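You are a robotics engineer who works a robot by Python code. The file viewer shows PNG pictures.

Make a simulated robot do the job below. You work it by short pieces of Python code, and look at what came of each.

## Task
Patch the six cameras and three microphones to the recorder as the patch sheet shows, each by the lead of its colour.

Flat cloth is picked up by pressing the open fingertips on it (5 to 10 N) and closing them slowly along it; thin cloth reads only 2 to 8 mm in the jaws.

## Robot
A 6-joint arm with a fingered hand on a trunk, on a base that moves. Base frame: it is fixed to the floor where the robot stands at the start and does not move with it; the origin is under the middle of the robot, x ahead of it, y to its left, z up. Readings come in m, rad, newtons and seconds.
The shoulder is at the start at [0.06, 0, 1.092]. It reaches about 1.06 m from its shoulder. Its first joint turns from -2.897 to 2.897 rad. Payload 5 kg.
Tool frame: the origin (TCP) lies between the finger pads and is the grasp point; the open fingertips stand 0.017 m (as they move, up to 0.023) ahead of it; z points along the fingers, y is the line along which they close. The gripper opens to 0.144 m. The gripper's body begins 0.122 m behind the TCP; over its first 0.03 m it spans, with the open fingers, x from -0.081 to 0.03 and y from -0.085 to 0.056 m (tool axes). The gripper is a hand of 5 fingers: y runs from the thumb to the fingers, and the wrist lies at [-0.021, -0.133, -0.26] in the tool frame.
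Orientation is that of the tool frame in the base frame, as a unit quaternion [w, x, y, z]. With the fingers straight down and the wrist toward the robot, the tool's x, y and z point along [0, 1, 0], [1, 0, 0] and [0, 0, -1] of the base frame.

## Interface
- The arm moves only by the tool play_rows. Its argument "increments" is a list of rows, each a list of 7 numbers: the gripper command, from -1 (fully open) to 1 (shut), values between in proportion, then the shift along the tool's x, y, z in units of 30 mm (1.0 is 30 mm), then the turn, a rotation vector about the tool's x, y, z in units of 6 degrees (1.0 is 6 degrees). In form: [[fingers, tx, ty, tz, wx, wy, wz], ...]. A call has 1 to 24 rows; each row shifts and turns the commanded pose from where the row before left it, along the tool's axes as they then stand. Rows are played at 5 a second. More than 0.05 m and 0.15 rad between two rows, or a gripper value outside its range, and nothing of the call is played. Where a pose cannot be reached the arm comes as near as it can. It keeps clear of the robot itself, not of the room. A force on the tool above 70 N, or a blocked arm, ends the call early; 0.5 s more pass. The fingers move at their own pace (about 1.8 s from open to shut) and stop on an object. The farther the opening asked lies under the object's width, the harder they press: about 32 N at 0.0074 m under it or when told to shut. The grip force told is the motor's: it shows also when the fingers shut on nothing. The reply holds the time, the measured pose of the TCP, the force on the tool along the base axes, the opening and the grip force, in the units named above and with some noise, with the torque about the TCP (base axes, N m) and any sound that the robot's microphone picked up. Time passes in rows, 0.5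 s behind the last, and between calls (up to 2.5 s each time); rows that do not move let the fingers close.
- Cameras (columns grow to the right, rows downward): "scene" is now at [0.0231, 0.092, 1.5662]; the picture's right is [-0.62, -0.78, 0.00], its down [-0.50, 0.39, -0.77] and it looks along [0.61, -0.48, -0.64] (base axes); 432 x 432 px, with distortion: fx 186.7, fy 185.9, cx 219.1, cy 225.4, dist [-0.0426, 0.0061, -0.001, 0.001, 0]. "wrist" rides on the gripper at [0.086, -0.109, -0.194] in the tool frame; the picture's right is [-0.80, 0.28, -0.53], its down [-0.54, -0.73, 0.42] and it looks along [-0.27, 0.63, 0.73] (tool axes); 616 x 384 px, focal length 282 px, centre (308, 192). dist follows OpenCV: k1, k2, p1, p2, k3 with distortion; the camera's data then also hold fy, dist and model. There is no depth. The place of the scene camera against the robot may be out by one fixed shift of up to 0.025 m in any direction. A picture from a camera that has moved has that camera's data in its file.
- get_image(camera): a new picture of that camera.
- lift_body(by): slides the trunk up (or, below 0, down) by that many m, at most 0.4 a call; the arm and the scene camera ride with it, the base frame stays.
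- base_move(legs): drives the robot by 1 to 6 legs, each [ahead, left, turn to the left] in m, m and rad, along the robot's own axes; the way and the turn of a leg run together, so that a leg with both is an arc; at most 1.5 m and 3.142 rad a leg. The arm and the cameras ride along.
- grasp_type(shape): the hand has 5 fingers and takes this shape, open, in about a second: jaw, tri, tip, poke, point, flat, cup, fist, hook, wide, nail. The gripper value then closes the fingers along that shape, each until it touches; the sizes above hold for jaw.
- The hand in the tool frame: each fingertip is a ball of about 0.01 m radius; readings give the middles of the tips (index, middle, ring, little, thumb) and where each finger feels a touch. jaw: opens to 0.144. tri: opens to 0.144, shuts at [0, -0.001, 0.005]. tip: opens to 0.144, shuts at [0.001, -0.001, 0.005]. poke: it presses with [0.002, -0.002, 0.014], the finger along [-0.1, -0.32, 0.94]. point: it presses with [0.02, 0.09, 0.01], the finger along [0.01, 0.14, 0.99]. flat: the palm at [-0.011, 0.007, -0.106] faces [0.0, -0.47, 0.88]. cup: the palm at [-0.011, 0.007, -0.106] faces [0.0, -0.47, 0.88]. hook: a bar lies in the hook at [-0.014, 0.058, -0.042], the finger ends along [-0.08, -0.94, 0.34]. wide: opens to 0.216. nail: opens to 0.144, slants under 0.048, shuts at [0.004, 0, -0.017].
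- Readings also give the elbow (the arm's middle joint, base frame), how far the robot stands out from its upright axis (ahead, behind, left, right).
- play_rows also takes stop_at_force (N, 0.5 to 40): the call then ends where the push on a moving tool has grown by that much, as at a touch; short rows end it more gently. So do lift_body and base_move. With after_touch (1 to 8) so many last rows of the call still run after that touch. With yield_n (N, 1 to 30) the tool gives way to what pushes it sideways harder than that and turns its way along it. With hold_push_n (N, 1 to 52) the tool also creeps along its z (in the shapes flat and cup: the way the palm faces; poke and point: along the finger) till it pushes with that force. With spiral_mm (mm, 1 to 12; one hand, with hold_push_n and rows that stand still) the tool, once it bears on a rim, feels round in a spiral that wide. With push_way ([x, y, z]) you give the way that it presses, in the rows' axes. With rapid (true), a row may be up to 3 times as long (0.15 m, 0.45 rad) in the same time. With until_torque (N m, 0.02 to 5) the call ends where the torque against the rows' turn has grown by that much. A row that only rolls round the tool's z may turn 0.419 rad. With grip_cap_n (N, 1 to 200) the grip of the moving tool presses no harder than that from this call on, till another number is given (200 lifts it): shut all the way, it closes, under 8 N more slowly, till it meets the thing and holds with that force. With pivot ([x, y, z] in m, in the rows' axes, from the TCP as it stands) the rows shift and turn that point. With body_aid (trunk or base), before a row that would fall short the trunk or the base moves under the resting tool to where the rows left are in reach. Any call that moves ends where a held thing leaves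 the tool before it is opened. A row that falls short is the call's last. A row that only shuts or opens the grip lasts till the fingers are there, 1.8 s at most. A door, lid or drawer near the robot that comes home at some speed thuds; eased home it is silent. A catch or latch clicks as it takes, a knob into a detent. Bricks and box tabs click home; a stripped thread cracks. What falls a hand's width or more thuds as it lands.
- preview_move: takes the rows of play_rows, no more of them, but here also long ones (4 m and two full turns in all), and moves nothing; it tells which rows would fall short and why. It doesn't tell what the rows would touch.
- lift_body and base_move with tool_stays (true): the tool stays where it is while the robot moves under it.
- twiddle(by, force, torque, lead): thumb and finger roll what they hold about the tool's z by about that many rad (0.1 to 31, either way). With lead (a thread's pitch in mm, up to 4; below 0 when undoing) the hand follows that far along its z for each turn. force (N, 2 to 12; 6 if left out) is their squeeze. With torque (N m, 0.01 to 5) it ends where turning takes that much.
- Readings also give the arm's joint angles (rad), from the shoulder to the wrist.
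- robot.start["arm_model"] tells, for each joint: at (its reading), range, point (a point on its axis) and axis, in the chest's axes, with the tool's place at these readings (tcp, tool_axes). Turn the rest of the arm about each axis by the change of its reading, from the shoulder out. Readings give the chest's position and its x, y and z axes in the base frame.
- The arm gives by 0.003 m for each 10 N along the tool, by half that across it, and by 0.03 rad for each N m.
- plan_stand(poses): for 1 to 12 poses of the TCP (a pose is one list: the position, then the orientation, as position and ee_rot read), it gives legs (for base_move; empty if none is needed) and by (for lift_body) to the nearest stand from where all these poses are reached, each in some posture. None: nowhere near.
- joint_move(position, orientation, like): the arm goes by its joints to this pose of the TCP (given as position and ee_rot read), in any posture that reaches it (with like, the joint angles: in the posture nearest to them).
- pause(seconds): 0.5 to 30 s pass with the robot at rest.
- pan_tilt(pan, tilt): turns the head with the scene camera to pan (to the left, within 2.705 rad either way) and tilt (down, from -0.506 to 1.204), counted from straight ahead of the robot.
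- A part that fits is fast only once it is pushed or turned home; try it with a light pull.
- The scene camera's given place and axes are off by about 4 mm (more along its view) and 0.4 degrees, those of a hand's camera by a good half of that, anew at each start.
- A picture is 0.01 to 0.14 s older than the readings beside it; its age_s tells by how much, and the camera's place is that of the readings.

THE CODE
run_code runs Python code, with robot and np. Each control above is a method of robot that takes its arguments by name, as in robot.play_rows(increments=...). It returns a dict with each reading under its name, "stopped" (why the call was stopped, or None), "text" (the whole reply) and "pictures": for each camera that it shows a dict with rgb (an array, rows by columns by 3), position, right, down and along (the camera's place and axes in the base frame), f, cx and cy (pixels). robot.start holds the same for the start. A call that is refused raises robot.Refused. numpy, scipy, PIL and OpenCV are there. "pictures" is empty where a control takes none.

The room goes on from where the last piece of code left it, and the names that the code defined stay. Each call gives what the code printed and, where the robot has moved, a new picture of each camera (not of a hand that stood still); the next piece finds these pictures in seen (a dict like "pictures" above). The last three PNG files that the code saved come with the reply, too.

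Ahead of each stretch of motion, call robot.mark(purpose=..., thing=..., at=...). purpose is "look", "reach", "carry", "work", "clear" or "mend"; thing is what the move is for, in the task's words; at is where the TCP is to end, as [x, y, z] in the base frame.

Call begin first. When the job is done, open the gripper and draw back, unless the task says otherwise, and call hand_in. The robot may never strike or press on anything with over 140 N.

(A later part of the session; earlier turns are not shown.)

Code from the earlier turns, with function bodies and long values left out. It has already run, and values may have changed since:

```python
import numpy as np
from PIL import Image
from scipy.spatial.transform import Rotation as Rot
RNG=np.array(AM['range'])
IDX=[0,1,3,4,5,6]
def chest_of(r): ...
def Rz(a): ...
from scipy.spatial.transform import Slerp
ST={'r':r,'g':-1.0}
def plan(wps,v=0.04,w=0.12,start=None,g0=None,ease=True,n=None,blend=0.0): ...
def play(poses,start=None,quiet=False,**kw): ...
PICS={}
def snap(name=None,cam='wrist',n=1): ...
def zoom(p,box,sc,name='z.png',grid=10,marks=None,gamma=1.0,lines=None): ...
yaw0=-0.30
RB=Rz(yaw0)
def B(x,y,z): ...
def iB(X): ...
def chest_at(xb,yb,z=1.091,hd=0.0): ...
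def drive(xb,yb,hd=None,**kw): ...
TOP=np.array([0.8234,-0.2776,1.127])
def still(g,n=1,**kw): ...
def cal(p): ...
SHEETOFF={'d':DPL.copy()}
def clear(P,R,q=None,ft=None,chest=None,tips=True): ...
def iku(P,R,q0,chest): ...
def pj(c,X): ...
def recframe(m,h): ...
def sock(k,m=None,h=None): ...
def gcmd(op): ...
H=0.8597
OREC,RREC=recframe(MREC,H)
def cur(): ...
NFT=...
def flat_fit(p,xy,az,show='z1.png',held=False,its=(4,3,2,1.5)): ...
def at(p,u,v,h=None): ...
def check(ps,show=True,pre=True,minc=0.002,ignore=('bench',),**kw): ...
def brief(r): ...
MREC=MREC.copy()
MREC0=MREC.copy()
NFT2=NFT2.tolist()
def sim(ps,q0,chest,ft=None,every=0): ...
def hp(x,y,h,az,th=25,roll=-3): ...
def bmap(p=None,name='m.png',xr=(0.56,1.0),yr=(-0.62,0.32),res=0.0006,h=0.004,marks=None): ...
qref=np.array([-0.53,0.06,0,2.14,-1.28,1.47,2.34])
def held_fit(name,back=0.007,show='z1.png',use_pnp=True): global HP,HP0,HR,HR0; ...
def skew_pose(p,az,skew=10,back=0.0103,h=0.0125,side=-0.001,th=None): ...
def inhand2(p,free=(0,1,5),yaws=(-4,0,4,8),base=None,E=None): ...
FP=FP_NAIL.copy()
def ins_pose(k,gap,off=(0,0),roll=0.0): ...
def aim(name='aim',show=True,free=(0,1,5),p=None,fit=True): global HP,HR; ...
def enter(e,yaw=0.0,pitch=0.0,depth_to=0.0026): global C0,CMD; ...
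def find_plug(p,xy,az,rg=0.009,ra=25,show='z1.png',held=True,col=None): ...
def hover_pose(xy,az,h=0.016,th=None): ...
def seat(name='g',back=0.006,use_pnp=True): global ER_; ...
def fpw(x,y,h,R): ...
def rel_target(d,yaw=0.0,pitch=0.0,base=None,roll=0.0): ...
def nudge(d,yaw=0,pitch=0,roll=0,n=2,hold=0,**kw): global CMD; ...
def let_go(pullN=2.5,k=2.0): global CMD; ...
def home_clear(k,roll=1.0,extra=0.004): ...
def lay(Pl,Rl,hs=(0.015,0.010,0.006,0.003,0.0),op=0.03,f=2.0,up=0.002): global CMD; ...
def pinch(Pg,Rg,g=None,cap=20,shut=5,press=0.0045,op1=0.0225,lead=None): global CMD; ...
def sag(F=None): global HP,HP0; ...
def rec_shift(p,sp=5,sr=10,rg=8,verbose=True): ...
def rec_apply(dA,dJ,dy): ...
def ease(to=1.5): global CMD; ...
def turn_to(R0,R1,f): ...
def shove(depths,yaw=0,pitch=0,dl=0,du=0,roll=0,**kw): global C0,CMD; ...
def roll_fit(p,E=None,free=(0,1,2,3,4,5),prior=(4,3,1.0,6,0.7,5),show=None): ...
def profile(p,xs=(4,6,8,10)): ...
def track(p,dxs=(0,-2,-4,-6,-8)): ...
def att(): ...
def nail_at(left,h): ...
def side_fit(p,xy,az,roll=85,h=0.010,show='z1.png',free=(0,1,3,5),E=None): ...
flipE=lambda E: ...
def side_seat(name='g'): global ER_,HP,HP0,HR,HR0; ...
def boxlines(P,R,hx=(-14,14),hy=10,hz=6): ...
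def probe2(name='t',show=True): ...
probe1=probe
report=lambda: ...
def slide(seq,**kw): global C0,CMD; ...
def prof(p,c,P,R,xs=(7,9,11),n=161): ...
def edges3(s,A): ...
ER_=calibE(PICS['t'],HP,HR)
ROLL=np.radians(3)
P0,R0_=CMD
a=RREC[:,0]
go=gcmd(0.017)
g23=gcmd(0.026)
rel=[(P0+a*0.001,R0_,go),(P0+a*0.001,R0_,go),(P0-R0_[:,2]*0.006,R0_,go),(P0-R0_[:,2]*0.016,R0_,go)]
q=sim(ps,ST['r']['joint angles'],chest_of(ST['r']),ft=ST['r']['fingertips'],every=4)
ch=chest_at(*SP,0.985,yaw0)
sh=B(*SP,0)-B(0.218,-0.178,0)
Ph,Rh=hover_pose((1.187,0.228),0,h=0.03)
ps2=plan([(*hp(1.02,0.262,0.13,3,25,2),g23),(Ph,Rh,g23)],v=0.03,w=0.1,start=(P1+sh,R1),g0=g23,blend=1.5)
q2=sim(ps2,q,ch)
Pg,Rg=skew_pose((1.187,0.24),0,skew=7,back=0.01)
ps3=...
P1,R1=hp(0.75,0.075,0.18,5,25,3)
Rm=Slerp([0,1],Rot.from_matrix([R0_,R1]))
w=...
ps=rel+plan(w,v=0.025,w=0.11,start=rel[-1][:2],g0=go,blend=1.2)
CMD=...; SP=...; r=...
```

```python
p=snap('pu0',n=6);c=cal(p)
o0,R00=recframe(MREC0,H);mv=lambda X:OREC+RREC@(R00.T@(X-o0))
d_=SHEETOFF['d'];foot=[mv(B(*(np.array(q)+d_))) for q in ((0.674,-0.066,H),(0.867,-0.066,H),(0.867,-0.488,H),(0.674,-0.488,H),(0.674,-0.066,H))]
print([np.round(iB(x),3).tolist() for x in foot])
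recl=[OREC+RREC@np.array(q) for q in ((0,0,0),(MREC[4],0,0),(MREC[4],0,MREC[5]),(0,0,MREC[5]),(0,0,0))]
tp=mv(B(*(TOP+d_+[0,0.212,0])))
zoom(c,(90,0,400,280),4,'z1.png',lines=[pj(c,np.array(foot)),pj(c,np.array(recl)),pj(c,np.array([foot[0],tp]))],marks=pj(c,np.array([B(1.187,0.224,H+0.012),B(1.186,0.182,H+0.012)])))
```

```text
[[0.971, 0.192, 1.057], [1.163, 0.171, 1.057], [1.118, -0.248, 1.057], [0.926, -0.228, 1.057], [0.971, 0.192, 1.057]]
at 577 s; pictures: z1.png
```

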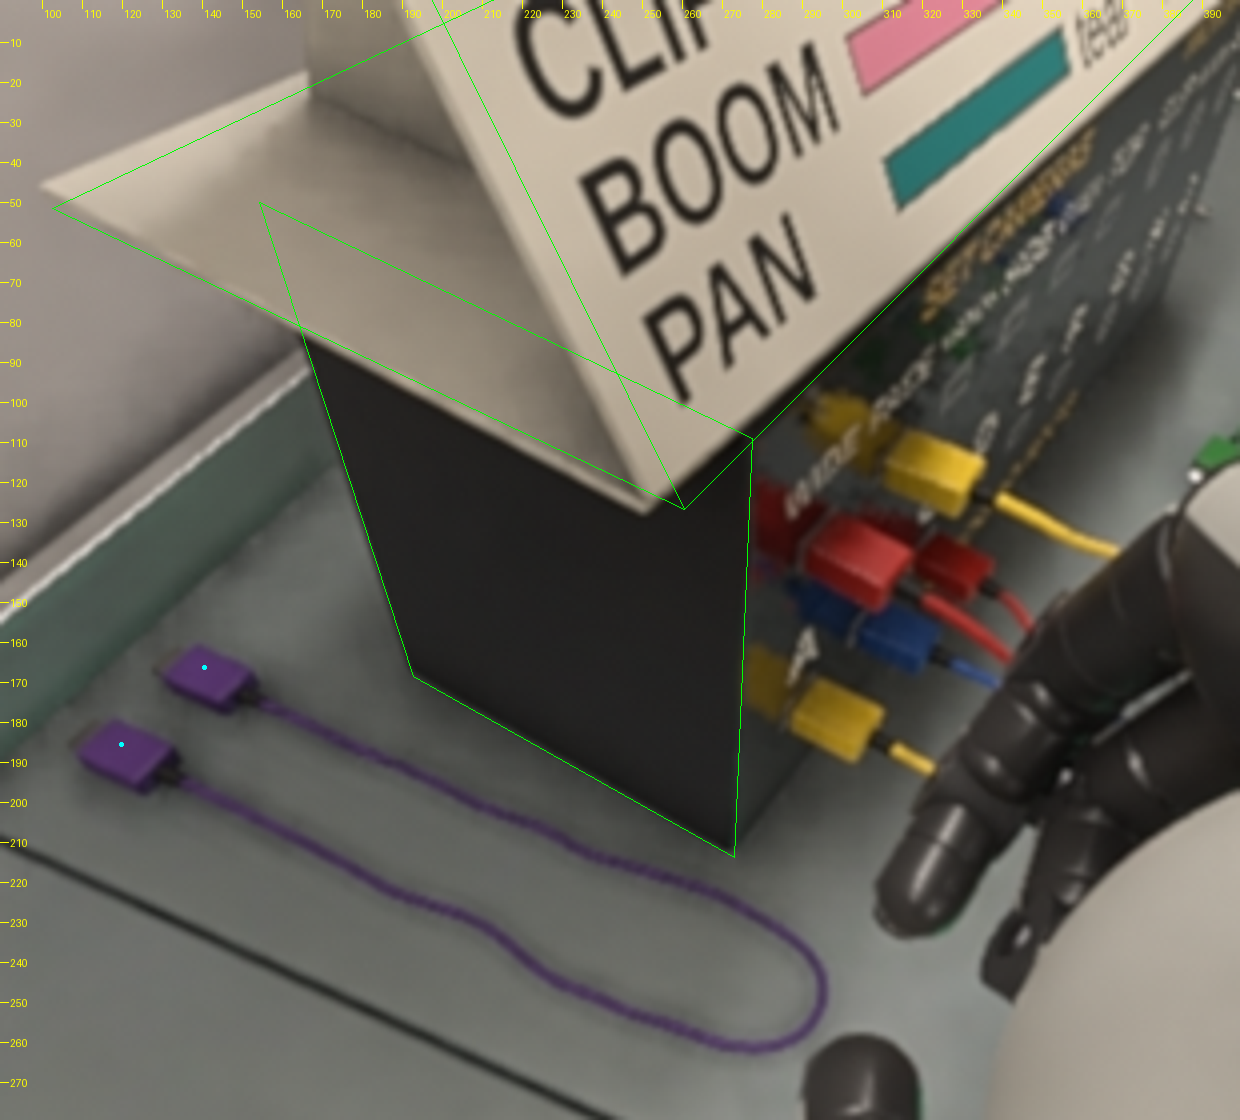

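```python
pl,al=flat_fit(p,at(p,121,187)[:2],0,show=None);pr_,ar=flat_fit(p,at(p,141.5,168)[:2],0,show=None)
Ph,Rh=hover_pose(pl[:2],al,h=0.016)
ps=plan([(*hp(0.97,0.283,0.115,3,25,2),g23),(*hp(1.08,0.262,0.07,3,25,2),g23),(Ph+[0,0,0.008]+RB@np.array([-0.012,0.003,0]),Rh,g23),(Ph,Rh,g23)],v=0.028,w=0.1,start=CMD,g0=g23,blend=1.2)
ok=check(ps,minc=0.012)
if ok:
    robot.mark(purpose='reach',thing='purple lead: left plug',at=Ph.tolist())
    r=play(ps,start=CMD);CMD=ps[-1][:2]
    p=snap('h',n=6);pl,al=find_plug(p,pl[:2],al,rg=0.006,ra=10);pr_,ar=flat_fit(p,pr_[:2],ar,show=None)
    print(np.round(iB(cur()[0]+cur()[1]@FP)-[0,0,H],4))
```

```text
plug [1.1844 0.2252 0.8657] -0.8 {0: -0.05, 1: -0.18, 2: 0.16, 3: 0.07, 4: -0.34, 5: 0.47}
plug [1.1835 0.1834 0.8657] -1.6 {0: -0.02, 1: -0.13, 2: 0.15, 3: 0.02, 4: -0.13, 5: 0.34}
14 rows; ikerr 0.0 max dq 0.09 end q [-0.47  0.92  0.91 -1.2   1.56  1.9 ] {'bench': (0.016, 13), 'lip': (0.038, 13), 'wall': (0.046, 13), 'rec': (0.019, 13), 'sheet': (0.031, 4), 'kit': (0.018, 8)}
t:580.8 | position:[1.197, -0.1341, 0.8723] | ft_force:[-0.1, 0.2, 0.0] | ft_torque:[-0.01, 0.04, -0.02] | opening:0.0245 | finger_force:0.0 | joint angles:[-0.466, 0.913, 0.0, 0.904, -1.203, 1.564, 1.892] | stopped:  | []
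coarse 0.9 [1.1854 0.2262] 4
plug [1.1862 0.2267 0.8657] -3.0 {0: -0.12, 1: -0.12, 2: 0.33, 3: 0.08, 4: -0.1, 5: 0.03}
plug [1.1849 0.1842 0.8657] -0.9 {0: 0.08, 1: -0.03, 2: 0.4, 3: -0.29, 4: -0.32, 5: 0.06}
[1.1793 0.2259 0.0289]
at 581 s; pictures: scene, wrist, z1.png
```

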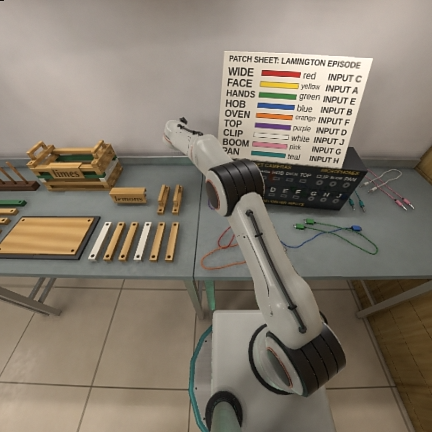

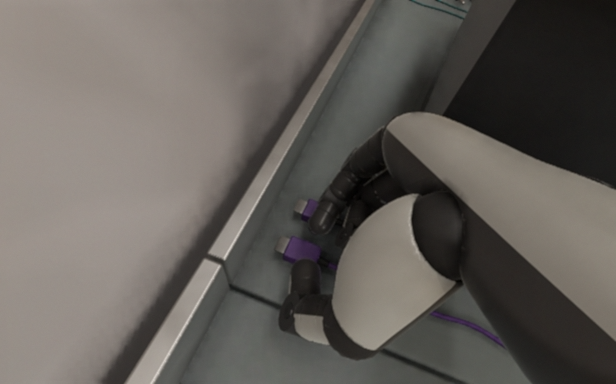

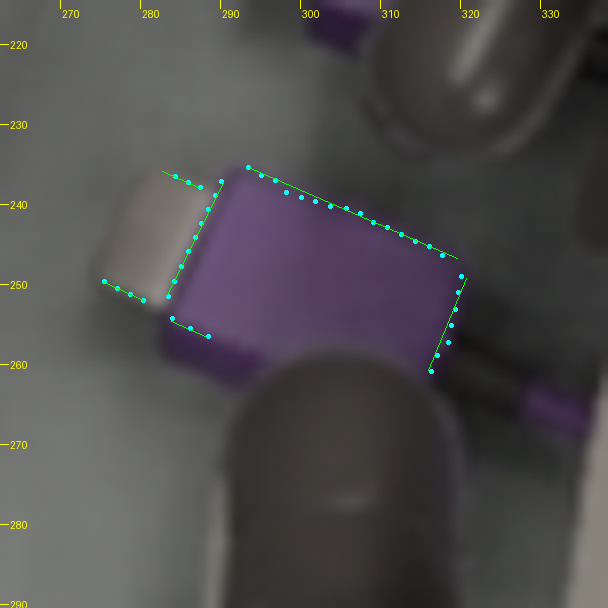

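```python
g20=gcmd(0.0215);az_=np.radians(-1.5)
def at_(dl,h,skew,back=0.006): 
    P,R=skew_pose((pl[0],pl[1]+dl),az_,skew=skew,back=back,h=h,side=-0.001);return (P,R,g20)
ps=[at_(0.001,0.024,3),at_(0.0025,0.0195,3),at_(0.005,0.017,3.5),at_(0.009,0.016,4),at_(0.014,0.0155,5),at_(0.018,0.0155,6),at_(0.0195,0.0155,6),at_(0.017,0.0165,6,0.008),at_(0.016,0.0175,6,0.009)]
robot.mark(purpose='work',thing='purple lead: slide the left plug clear of its twin',at=ps[-1][0].tolist())
r=play(ps,start=CMD,stop_at_force=8);CMD=ps[-1][:2] if not r['stopped'] else cur()
p=snap('h',n=6);pl2,al2=find_plug(p,pl[:2]+[0,0.015],az_,rg=0.008,ra=20);pr_,ar=flat_fit(p,pr_[:2],ar,show=None)
print(np.round(iB(cur()[0]+cur()[1]@FP)-[0,0,H],4))
```

```text
t:582.2 | position:[1.2011, -0.1318, 0.8684] | ft_force:[-0.6, 0.2, 4.6] | ft_torque:[-0.05, 0.06, -0.03] | opening:0.0214 | finger_force:0.0 | joint angles:[-0.471, 0.937, 0.0, 0.876, -1.208, 1.574, 1.892] | stopped: stopped in row 5: the force on the tool changed by as much as was aske | ['touch: [[-0.0032, 0.0153, -0.0071], -, -, -, -]']
coarse 0.55 [1.1802 0.2487] 18
plug [1.1823 0.2471 0.8657] 24.1 {0: -0.07, 1: -0.13, 2: 0.16, 3: 0.3}
plug [1.1855 0.1824 0.8657] -1.1 {0: -0.02, 1: 0.04, 2: -0.17, 3: 0.04, 4: -0.3, 5: 0.14}
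[1.1819 0.2307 0.0254]
at 582 s; pictures: scene, wrist, z1.png
```

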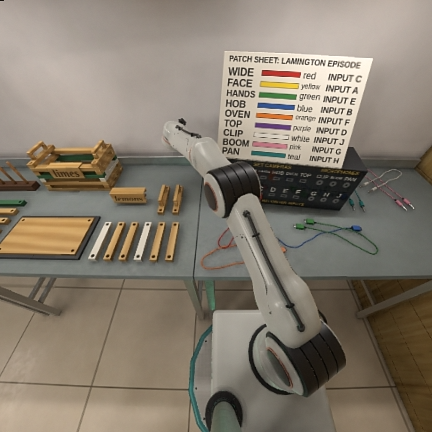

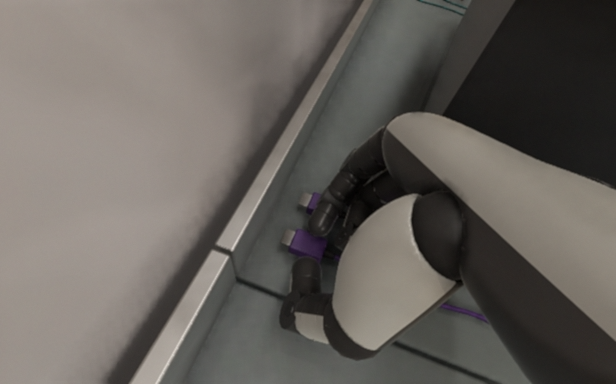

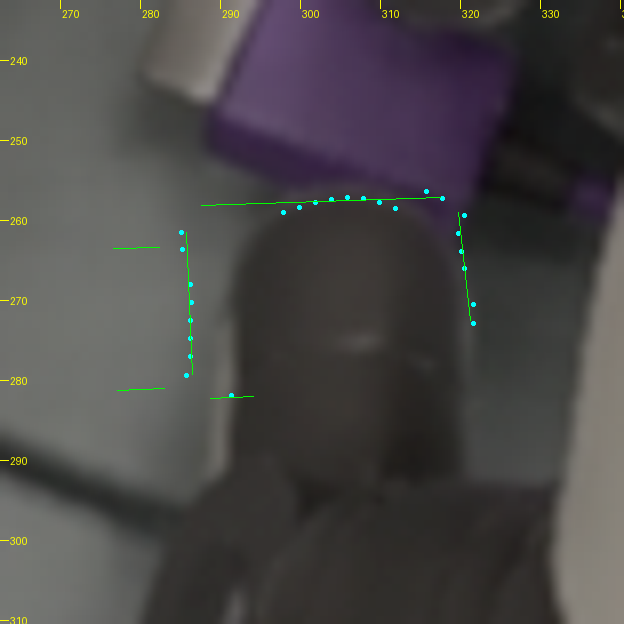

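```python
pl2,al2=flat_fit(p,pl[:2],al,show='z1.png',held=True,its=(3,2,1.5))
pl=pl2;az_=al2;g20=gcmd(0.0265)
ps=[at_(0.003,0.027,4),at_(0.0015,0.0265,4),at_(0.0015,0.0225,4),at_(0.002,0.019,4)]
r=play(ps,start=cur(),stop_at_force=6);CMD=ps[-1][:2] if not r['stopped'] else cur()
print(np.round(iB(cur()[0]+cur()[1]@FP)-[0,0,H],4))
if not r['stopped']:
    ps=[at_(0.006,0.018,4.5),at_(0.011,0.017,5),at_(0.016,0.0165,6),at_(0.0195,0.0165,6),at_(0.0185,0.0165,6,0.007),at_(0.016,0.017,6,0.009)]
    r=play(ps,start=CMD,stop_at_force=8);CMD=ps[-1][:2] if not r['stopped'] else cur()
    p=snap('h',n=6);print(np.round(iB(cur()[0]+cur()[1]@FP)-[0,0,H],4))
    pl2,al2=find_plug(p,pl[:2]+[0,0.015],az_,rg=0.006,ra=20,show='z2.png')
```

```text
plug [1.1864 0.2249 0.8657] -3.4 {0: -0.41, 1: -0.21, 2: 0.51, 3: 0.22, 4: -0.19, 5: 0.13}
t:583.8 | position:[1.1978, -0.1361, 0.8659] | ft_force:[-0.3, -0.2, 2.8] | ft_torque:[-0.08, 0.07, -0.01] | opening:0.0272 | finger_force:0.0 | joint angles:[-0.466, 0.942, 0.0, 0.869, -1.211, 1.595, 1.899] | stopped: stopped in row 4: the force on the tool changed by as much as was aske | ['touch: [[-0.0014, 0.0339, -0.0094], -, -, -, -]']
[1.1799 0.2248 0.0228]
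at 584 s; pictures: scene, wrist, z1.png
```

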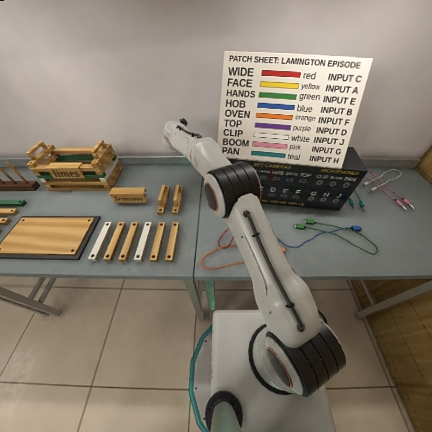

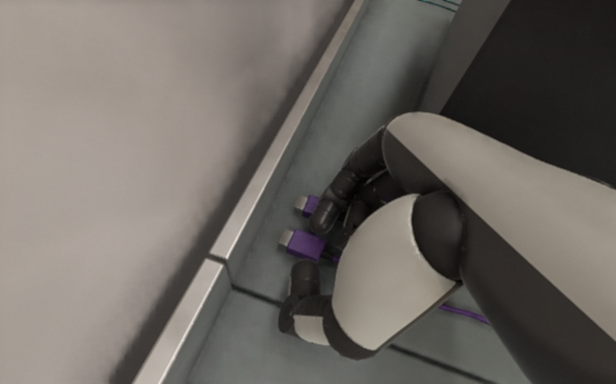

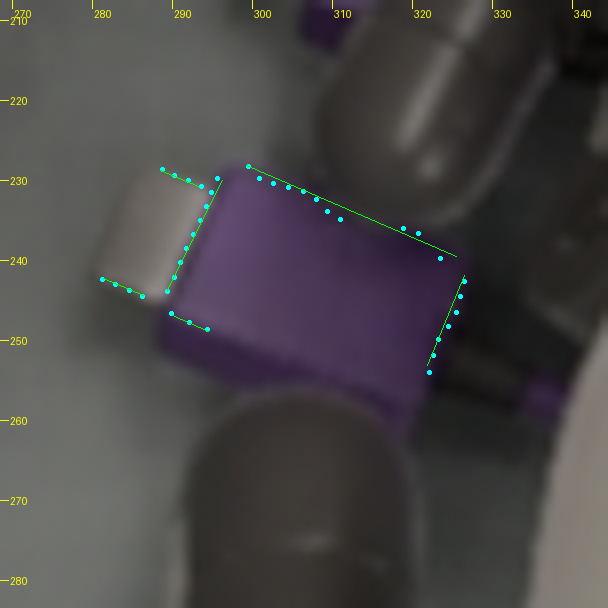

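```python
def at2(dl,h,roll,skew=4,back=0.006,g=None):
    global ROLL
    o=ROLL;ROLL=np.radians(roll);P,R=skew_pose((pl[0],pl[1]+dl),az_,skew=skew,back=back,h=h,side=-0.001);ROLL=o;return (P,R,g20 if g is None else g)
ps=[at2(0.001,0.0228,-0.5),at2(0.001,0.0215,-4),at2(0.0015,0.0195,-6),at2(0.003,0.0188,-6),at2(0.008,0.0188,-6),at2(0.013,0.0188,-6),at2(0.018,0.0185,-5.5),at2(0.0215,0.018,-4,5),at2(0.0215,0.0175,-1,6),at2(0.0195,0.0175,2,6,0.008),at2(0.018,0.0175,3,6,0.009)]
r=play(ps,start=cur(),stop_at_force=7);CMD=ps[-1][:2] if not r['stopped'] else cur()
p=snap('h',n=6);print(np.round(iB(cur()[0]+cur()[1]@FP)-[0,0,H],4))
fp=iB(cur()[0]+cur()[1]@FP);pl2,al2=find_plug(p,(fp[0]+0.008,fp[1]-0.001),az_,rg=0.005,ra=20,show='z2.png')
```

```text
t:586.4 | position:[1.2006, -0.1172, 0.8592] | ft_force:[0.2, -0.6, -0.1] | ft_torque:[-0.02, 0.01, 0.0] | opening:0.0277 | finger_force:0.1 | joint angles:[-0.487, 0.934, 0.0, 0.899, -1.197, 1.552, 1.92] | stopped:  | []
[1.1754 0.2428 0.0182]
coarse 0.91 [1.1834 0.2418] 12
plug [1.1841 0.2422 0.8657] 2.5 {0: -0.09, 1: -0.09, 2: 0.17, 3: 0.1, 4: -0.33, 5: 0.02}
at 586 s; pictures: scene, wrist, z2.png
```

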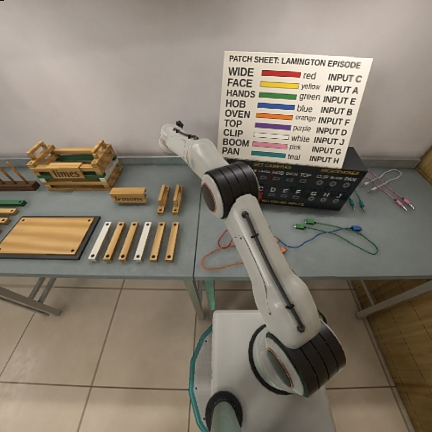

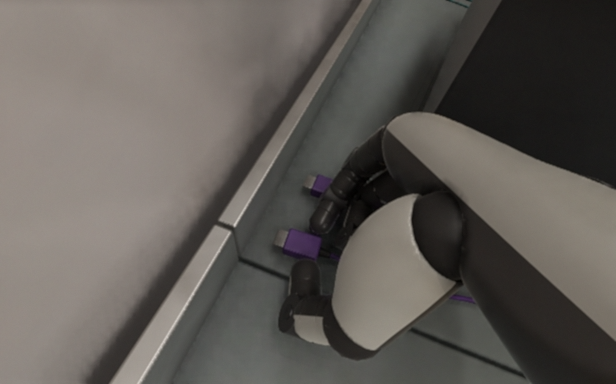

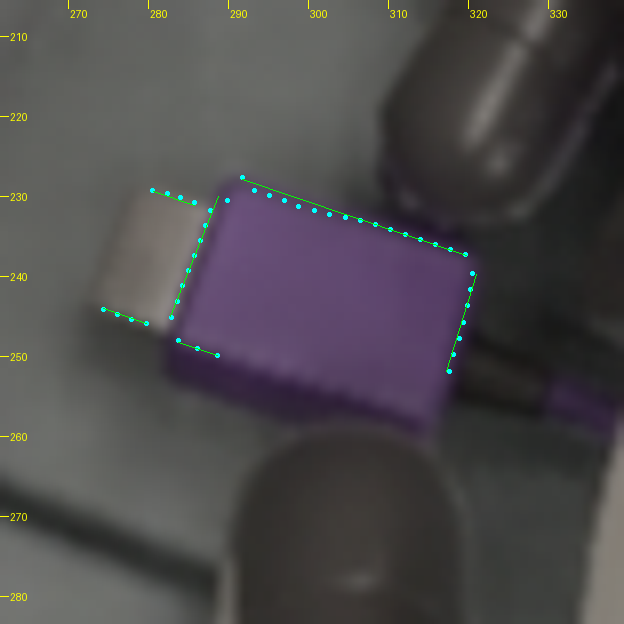

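```python
ROLL=np.radians(3);TH=np.radians(25)
Pg,Rg=skew_pose(pl2[:2],al2,skew=7,back=0.0098)
Rm=Slerp([0,1],Rot.from_matrix([CMD[1],Rg]))(0.55).as_matrix();Fp=CMD[0]+CMD[1]@FP;Fg=Pg+Rg@FP
print(np.round(RB.T@(Fg-Fp)*1000,1),{k:round(v,3) for k,v in clear(Pg,Rg,ft=NFT2).items() if v<0.04})
g1=gcmd(0.0235)
ps=[(0.5*(Fp+Fg)+[0,0,0.0015]-Rm@FP,Rm,g20),(Pg+[0,0,0.002],Rg,g20),(Pg-[0,0,0.001],Rg,(g20+g1)/2),(Pg-[0,0,0.0028],Rg,g1),(Pg-[0,0,0.0035],Rg,g1),(Pg-[0,0,0.0035],Rg,g1)]
robot.mark(purpose='reach',thing='purple lead: left plug',at=Pg.tolist())
r=play(ps,start=CMD,stop_at_force=10,grip_cap_n=20,quiet=True);CMD=ps[-1][:2]
print(r['stopped'],r['ft_force'],r.get('touch'),np.round(iB(cur()[0]+cur()[1]@FP)-[0,0,H],4))
if not r['stopped']:
    r=still(1.0,5);print(r['fingertips'][0],r['fingertips'][4]);ease();p=held_fit('g',back=0.0098)
```

```text
[-3.  -1.7 -5. ] {'bench': 0.001, 'lip': 0.038, 'rec': 0.025}
None [0.1, 2.0, 6.8] [[-0.0035, 0.0254, -0.0094], None, None, None, [-0.0034, -0.0154, -0.0064]] [1.1738 0.2422 0.0127]
t:589.9 | position:[1.1998, -0.1173, 0.854] | ft_force:[-0.4, -2.4, 5.4] | mean force:[-0.41, -1.18, 6.11] | ft_torque:[-0.17, 0.05, -0.01] | opening:0.0166 | finger_force:20.0 | joint angles:[-0.473, 0.853, 0.0, 1.052, -1.157, 1.372, 1.937] | stopped:  | ['touch: [[0.0001, 0.0127, -0.0127], -, -, -, [0.0024, -0.0098, -0.016]]']
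[0.0035, 0.0172, -0.017] [0.0028, -0.0191, -0.0192]
eased to [0.11, -0.39, 3.04] 0.0161 19.8 [[0.0006, 0.0125, -0.012], None, None, None, [0.0024, -0.0101, -0.0159]]
held [10.68  1.02 -6.51] [-0.   0.   0.1] {0: -0.3, 1: -0.1, 2: 0.59, 3: 0.77, 4: -0.28, 5: 0.04, 6: -0.1} finger mid [0.3 0.2 1.3]
at 591 s; pictures: scene, wrist, z1.png
```

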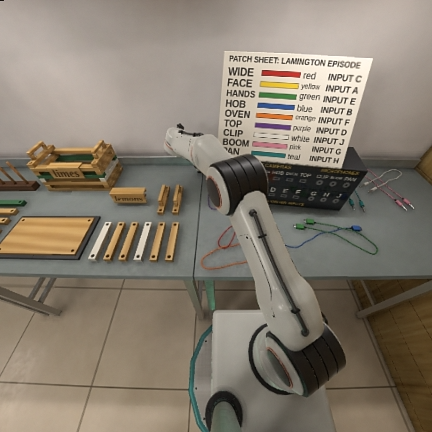

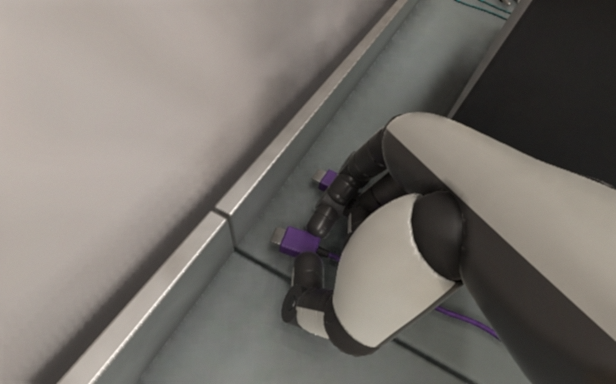

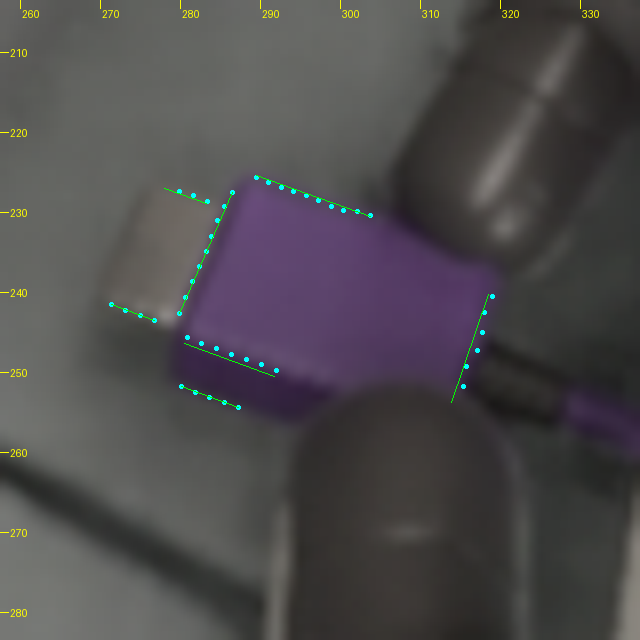

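```python
probe=probe1;report=lambda: probe()
seat('g',back=0.0107,use_pnp=False);sag();KK='D';WHAT='purple lead into INPUT D'
P0,R0_=CMD;ps=[(P0+[0,0,h],R0_,1) for h in (0.005,0.012)]
ps+=plan([(P0+[0,0,0.035]+RB@np.array([-0.008,0.002,0]),R0_,1),(*hp(1.08,0.268,0.095,7,25,3),1),(*hp(0.96,0.29,0.125,7,25,3),1),(*hp(0.80,0.305,0.14,7,25,3),1),(*hp(0.61,0.315,0.15,5,25,3),1)],v=0.028,w=0.08,start=ps[-1][:2],g0=1,blend=1.2)
if check(ps,minc=0.012):
    robot.mark(purpose='carry',thing=WHAT+' (drawing the lead out from beside the recorder)',at=ps[-1][0].tolist())
    r=play(ps,start=CMD);CMD=ps[-1][:2];p=snap('c',n=4)
```

```text
held [10.68  1.04 -6.51] [-0.  -0.   0.1] {0: -0.37, 1: -0.09, 2: 0.59, 3: 0.76, 4: -0.31, 5: 0.04, 6: -0.07} finger mid [0.3 0.2 1.3]
held now [10.7  0.7 -7.1]
26 rows; ikerr 0.0 max dq 0.07 end q [-1.42 -0.08  2.02 -1.23  2.15  2.37] {'bench': (0.005, 0), 'lip': (0.038, 1), 'wall': (0.059, 1), 'rec': (0.025, 0), 'sheet': (0.029, 9), 'kit': (0.035, 5)}
t:597.2 | position:[0.6797, 0.1169, 0.9911] | ft_force:[0.2, -0.8, -0.8] | ft_torque:[-0.02, 0.03, 0.01] | opening:0.0142 | finger_force:9.2 | joint angles:[-1.417, -0.087, 0.0, 2.033, -1.225, 2.135, 2.381] | stopped:  | ['touch: [[0.0036, 0.0102, -0.0134], -, -, -, [0.0025, -0.0112, -0.0167]]']
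at 597 s; pictures: scene, wrist
```

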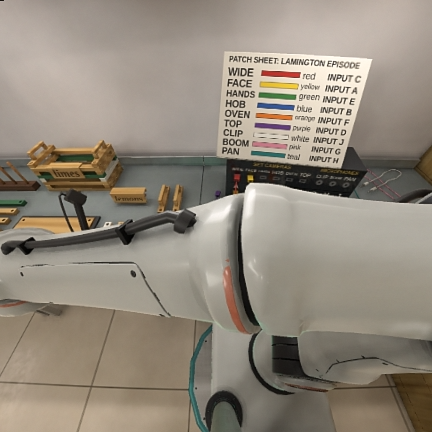

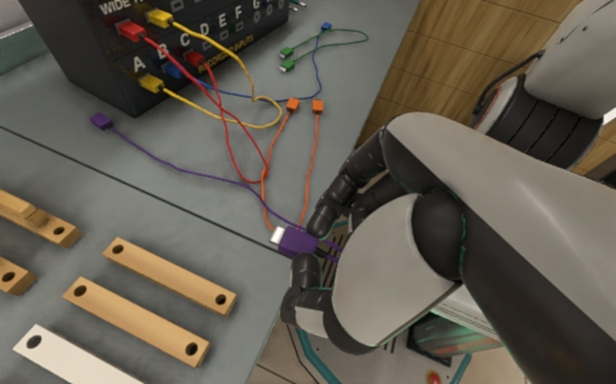

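```python
print(np.round(at(p,101,121),3),np.round(at(p,113,131,0.004),3),np.round(at(p,160,162,0.002),3),np.round(at(p,240,184,0.002),3))
bmap(p,xr=(0.6,1.1),yr=(-0.4,0.4),res=0.0007)
```

```text
[0.996 0.198 0.872] [0.974 0.202 0.864] [0.875 0.219 0.862] [0.751 0.2   0.862]
at 597 s; pictures: m.png
```

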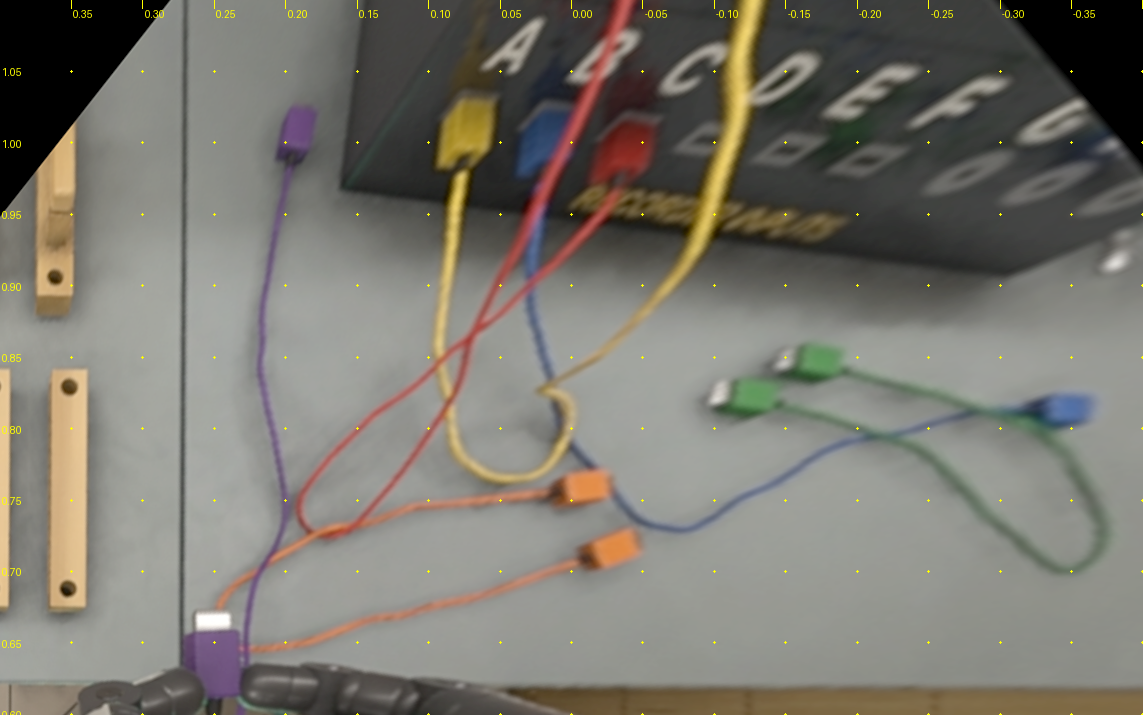

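```python
rx,ry,rh=ST['r']['robot x, y, heading'];b0=np.array([rx,ry,0]);b1=B(0.235,0.055,0);b2=B(0.222,-0.178,0)
l1=Rz(-rh)@(b1-b0);l2=Rz(-rh)@(b2-b1)
robot.mark(purpose='carry',thing=WHAT+' (drawing the lead out from beside the recorder)',at=(CMD[0]+b2-b0).tolist())
r=robot.base_move(legs=[[float(l1[0]),float(l1[1]),0.0],[float(l2[0]),float(l2[1]),0.0]]);ST['r']=r;brief(r);CMD=cur()
rx,ry,rh=r['robot x, y, heading'];print(np.round(iB([rx,ry,0])[:2],3),rh,np.round(iB(r['position']),3))
p=snap('c',n=6);bmap(p,xr=(0.6,1.1),yr=(-0.4,0.4),res=0.0007)
Pn,Rn=track(p,dxs=(0,))
```

```text
t:599.9 | position:[0.4932, -0.0319, 0.9911] | ft_force:[0.3, -0.5, -0.9] | ft_torque:[-0.02, 0.02, 0.01] | opening:0.0147 | finger_force:8.7 | joint angles:[-1.417, -0.084, 0.0, 2.03, -1.225, 2.135, 2.379] | stopped:  | ['touch: [[0.0041, 0.0095, -0.0152], -, -, -, [0.0031, -0.01, -0.017]]']
[ 0.218 -0.177] -0.306 [0.481 0.115 0.991]
  fit [0.7 1.  1.3] [-0.8  0.2 -1.1] {0: 0.11, 1: -0.13, 2: 0.08, 3: -0.04, 4: 0.65, 5: -0.56, 6: 0.12, 7: -0.0, 8: 0.44} 37.2
at 600 s; pictures: scene, wrist, m.png
```

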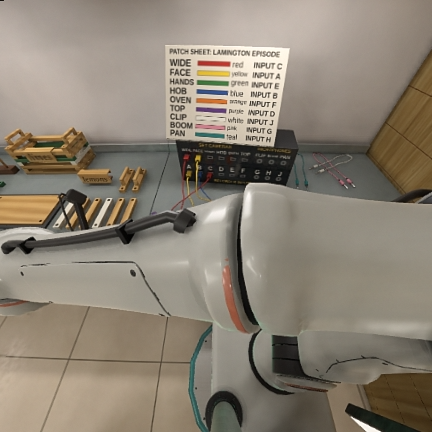

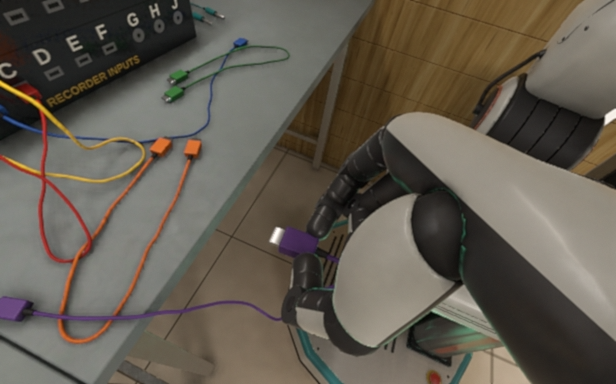

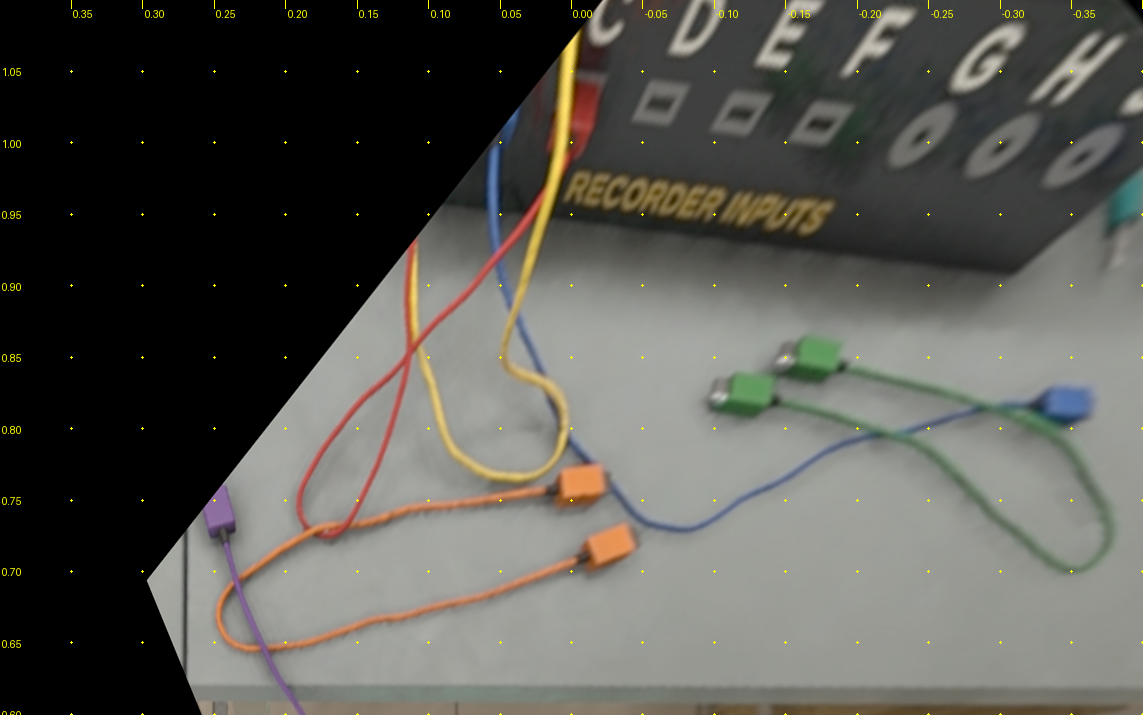

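```python
inhand2(p,(0,1,4,5),yaws=(0,),E=ER_);HP,HR=inhand2(p,(0,1,5),yaws=(0,),E=ER_)
Pi,Ri=ins_pose('D',0.006,roll=0.5);a=RREC[:,0]
ps=plan([(*hp(0.525,0.09,0.27,3,25,3),1),(*hp(0.66,-0.01,0.255,0,25,3),1),(*hp(0.78,-0.035,0.13,-4,25,3),1),(Pi-a*0.035-RREC[:,1]*0.008+[0,0,0.016],Ri,1),(Pi-a*0.010-RREC[:,1]*0.002+[0,0,0.003],Ri,1)],v=0.028,w=0.08,start=CMD,g0=1,blend=1.4)
ps+=[(Pi-a*0.003+[0,0,0.0003],Ri,1),(Pi,Ri,1),(Pi,Ri,1)]
home_clear('D')
if check(ps,minc=0.005):
    robot.mark(purpose='carry',thing=WHAT,at=Pi.tolist())
    r=play(ps,start=CMD);CMD=ps[-1][:2];e,ang=aim()
```

```text
in hand [0.7 0.4 0. ] [-0.   0.8 -1.2] {0: 0.19, 1: -0.19, 2: 0.1, 3: -0.01, 4: 0.55, 5: -0.56, 6: 0.13, 7: -0.13, 8: 0.47} score [35.6]
in hand [0.8 0.4 0. ] [ 0.  -0.  -0.9] {0: 0.18, 1: -0.18, 2: 0.07, 3: -0.0, 4: 0.63, 5: -0.52, 6: 0.14, 7: -0.13, 8: 0.56} score [35.4]
at home D {'rec': 0.01, 'sheet': 0.029} 6.256657134243307e-14
27 rows; ikerr 0.0 max dq 0.1 end q [-0.52  0.49  1.52 -1.19  1.52  2.17] {'bench': (0.05, 24), 'rec': (0.029, 26), 'sheet': (0.044, 25)}
t:606.6 | position:[0.8613, -0.2865, 0.9042] | ft_force:[0.2, 0.2, -0.3] | ft_torque:[0.02, 0.01, 0.01] | opening:0.0149 | finger_force:9.2 | joint angles:[-0.518, 0.482, 0.0, 1.531, -1.189, 1.517, 2.178] | stopped:  | ['touch: [[0.0038, 0.0091, -0.0143], -, -, -, [0.0037, -0.012, -0.0181]]']
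in hand [0.7 0.6 0. ] [ 0.  -1.4 -0.5] {0: 0.19, 1: 0.23, 2: -0.25, 3: 0.12, 4: 0.08, 5: -0.02, 6: 0.07, 7: -0.34, 8: -0.11} score [41.0]
in hand [0.6 0.6 0. ] [ 0.  -0.  -1.1] {0: 0.2, 1: 0.36, 2: -0.15, 3: 0.11, 4: 0.05, 5: -0.04, 6: 0.1, 7: -0.35, 8: -0.25} score [41.0, 41.0]
tip [-7.  -0.7 -0.2] ang [ 0.4  0.1 -0.3] | by reading [-6.2 -1.9 -1.2] | by cmd [-6.2  0.1  0. ] F [ 0.1  0.3 -0.3] op 0.0149 thumb x 0.0045
at 607 s; pictures: scene, wrist, z2.png
```

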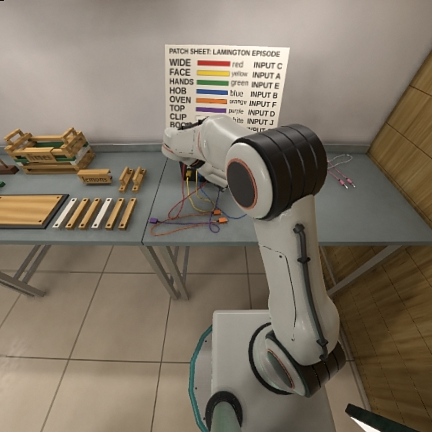

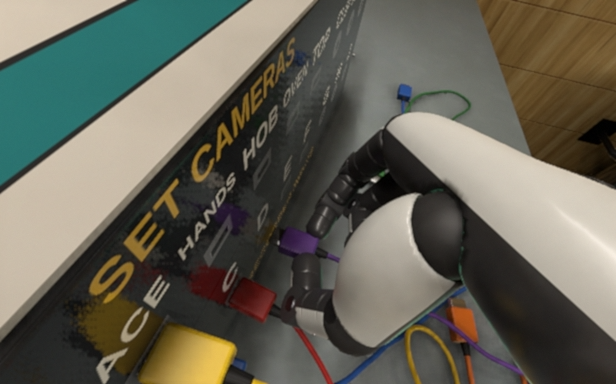

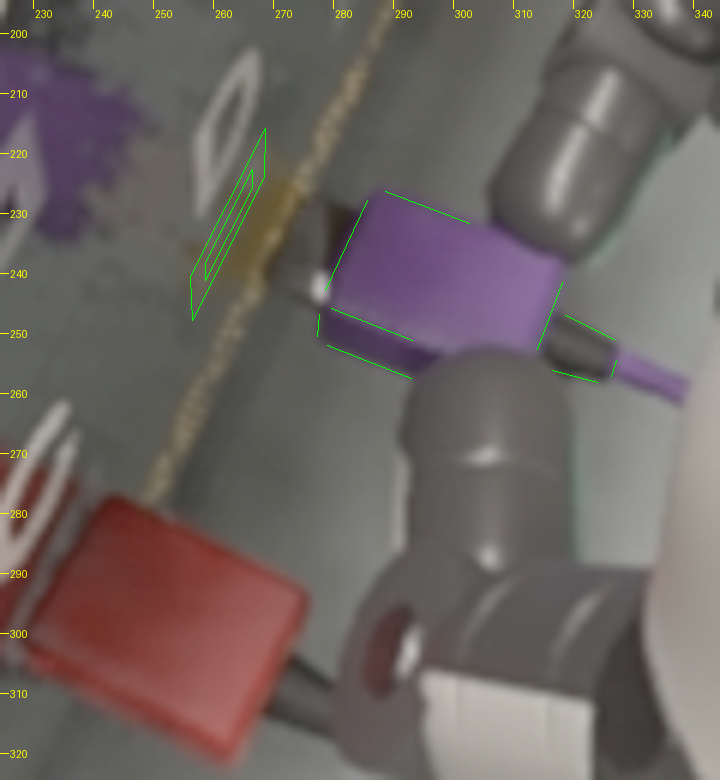

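```python
o=enter(np.array([-6.8,-0.8,-0.3])*1e-3)
```

```text
F [-2.1 -0.1 -0.3] tip [1.5 0.9 0.3] yaw 2.4 FP [-32.5  -2.    7.8] read [-31.8  -3.2   7.7] | slip [-0.4  0.3 -0. ] 2.7 (33) thumb x 0.0029 T [-0.01 -0.    0.02] []
at 608 s; pictures: scene, wrist, z1.png
```

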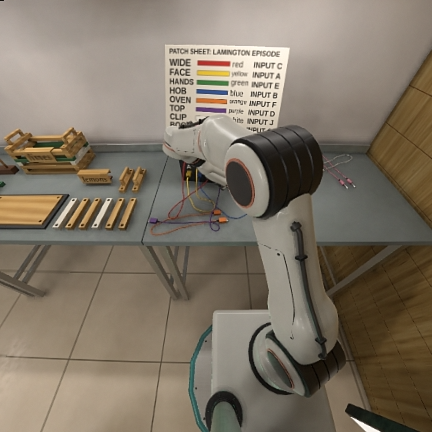

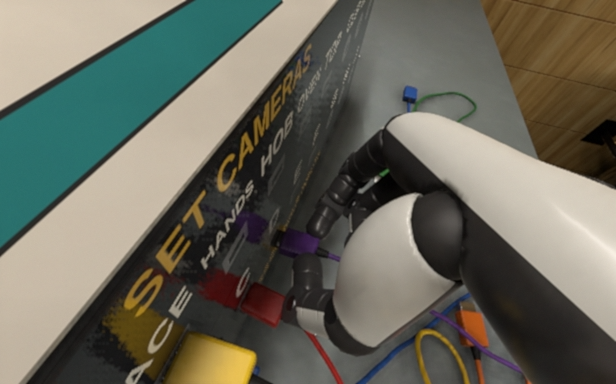

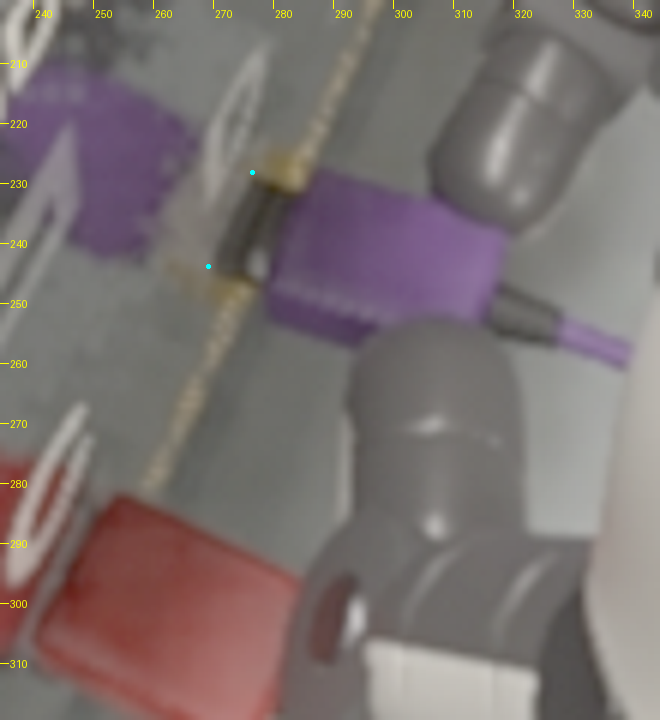

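```python
o=shove([4,5.5,7,8.5,8.5,8.5],yaw=-2.5,dl=-0.3,grip_cap_n=23)
```

```text
F [-10.3  -3.3   0.3] tip [3.  0.9 1.2] yaw 2.8 FP [-29.2  -1.6   8.7] read [-28.7  -1.4   8.6] | slip [-2.2  0.2  0. ] 5.6 (34) thumb x 0.0007 T [-0.03 -0.13 -0.03] [] 
   grip 23.4 0.0141 [[0.0008, 0.0105, -0.0126], None, None, None, [0.0014, -0.0102, -0.0174]]
at 610 s; pictures: scene, wrist, z1.png
```

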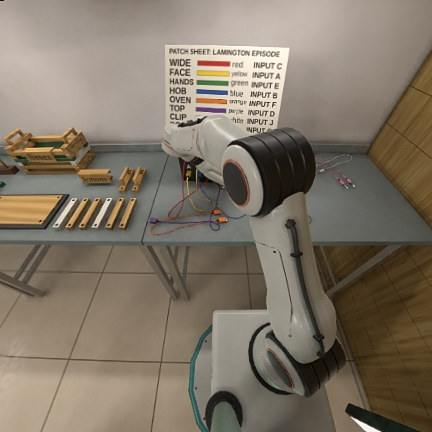

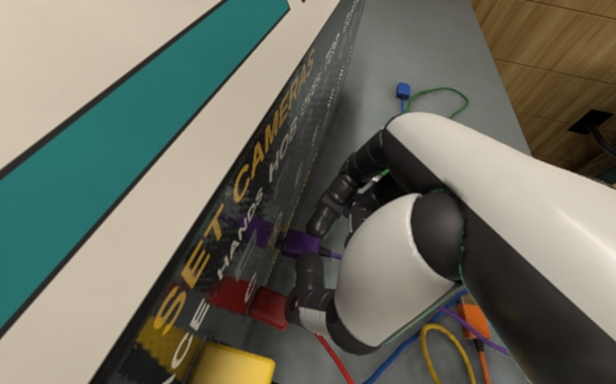

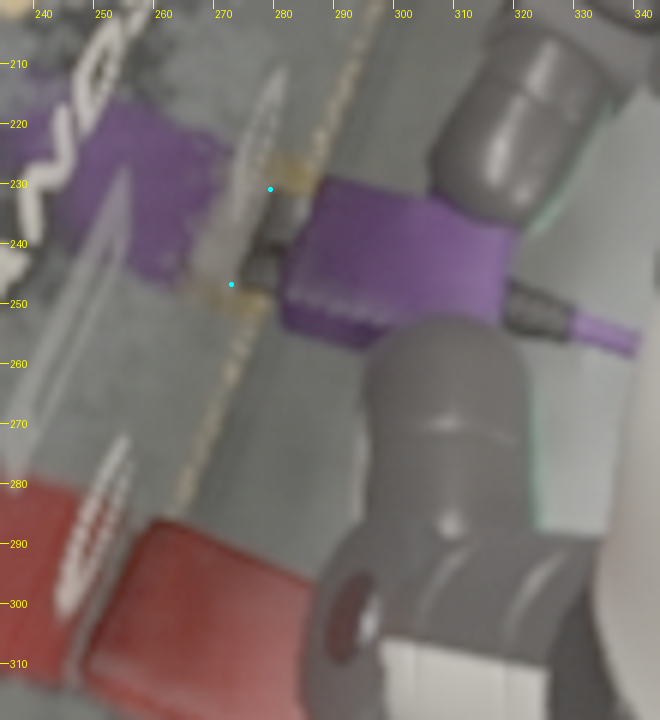

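```python
Pn,Rn=att();print(ST['r']['text'])
ims=[zoom(PICS[n],(268,215,340,266),12,None,gamma=0.6) for n in('g','aim','t')]
im=Image.new('RGB',(ims[0].width,ims[0].height*3))
for i,x in enumerate(ims): im.paste(x,(0,i*x.height))
im.save('z1.png')
```

```text
fit [-1.5  0.6 -0.4] [-3.1  1.4  3.8] {0: 0.2, 1: 0.44, 2: -0.27, 3: -0.14, 4: 0.03, 5: -0.08, 6: 0.08, 7: -0.07, 8: -0.01} 38.8
   plug vs slot [-2.4  1.5  2.1] hand [ 0.6  0.1 -1.7]
t: 609.7
position: [0.8739, -0.2898, 0.9061]
ee_rot: [0.015, 0.951, -0.219, 0.219]
ft_force: [-10.7, 0.8, 0.6]
mean force: [-10.7, 1.32, 0.29]
ft_torque: [-0.08, -0.11, -0.03]
opening: 0.0141
finger_force: 23.4
shape: nail
fingertips: [[0.0035, 0.0171, -0.0158], [-0.0118, -0.0014, -0.0841], [-0.0354, -0.0062, -0.0933], [-0.0524, -0.0078, -0.1014], [0.0007, -0.0175, -0.019]]
touch: [[0.0008, 0.0105, -0.0126], -, -, -, [0.0014, -0.0102, -0.0174]]
joint angles: [-0.508, 0.531, 0.0, 1.452, -1.192, 1.569, 2.161]
elbow: [0.4233, -0.2097, 1.2695]
joints allow a turn about the tool's z of: [1.745, -1.745]
trunk travel left (down, up): [-0.394, 0.196]
robot x, y, heading: [0.156, -0.2334, -0.306]
stands out: [0.724, 0.319, 0.358, 0.319]
chest position: [0.1561, -0.2336, 0.9857]
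chest axes: [[0.9548, -0.2974, -0.0004], [0.2974, 0.9548, -0.001], [0.0007, 0.0008, 1.0]]
head pan, tilt: [0.002, 0.901]
stops so far: 1
at 610 s; pictures: z1.png
```

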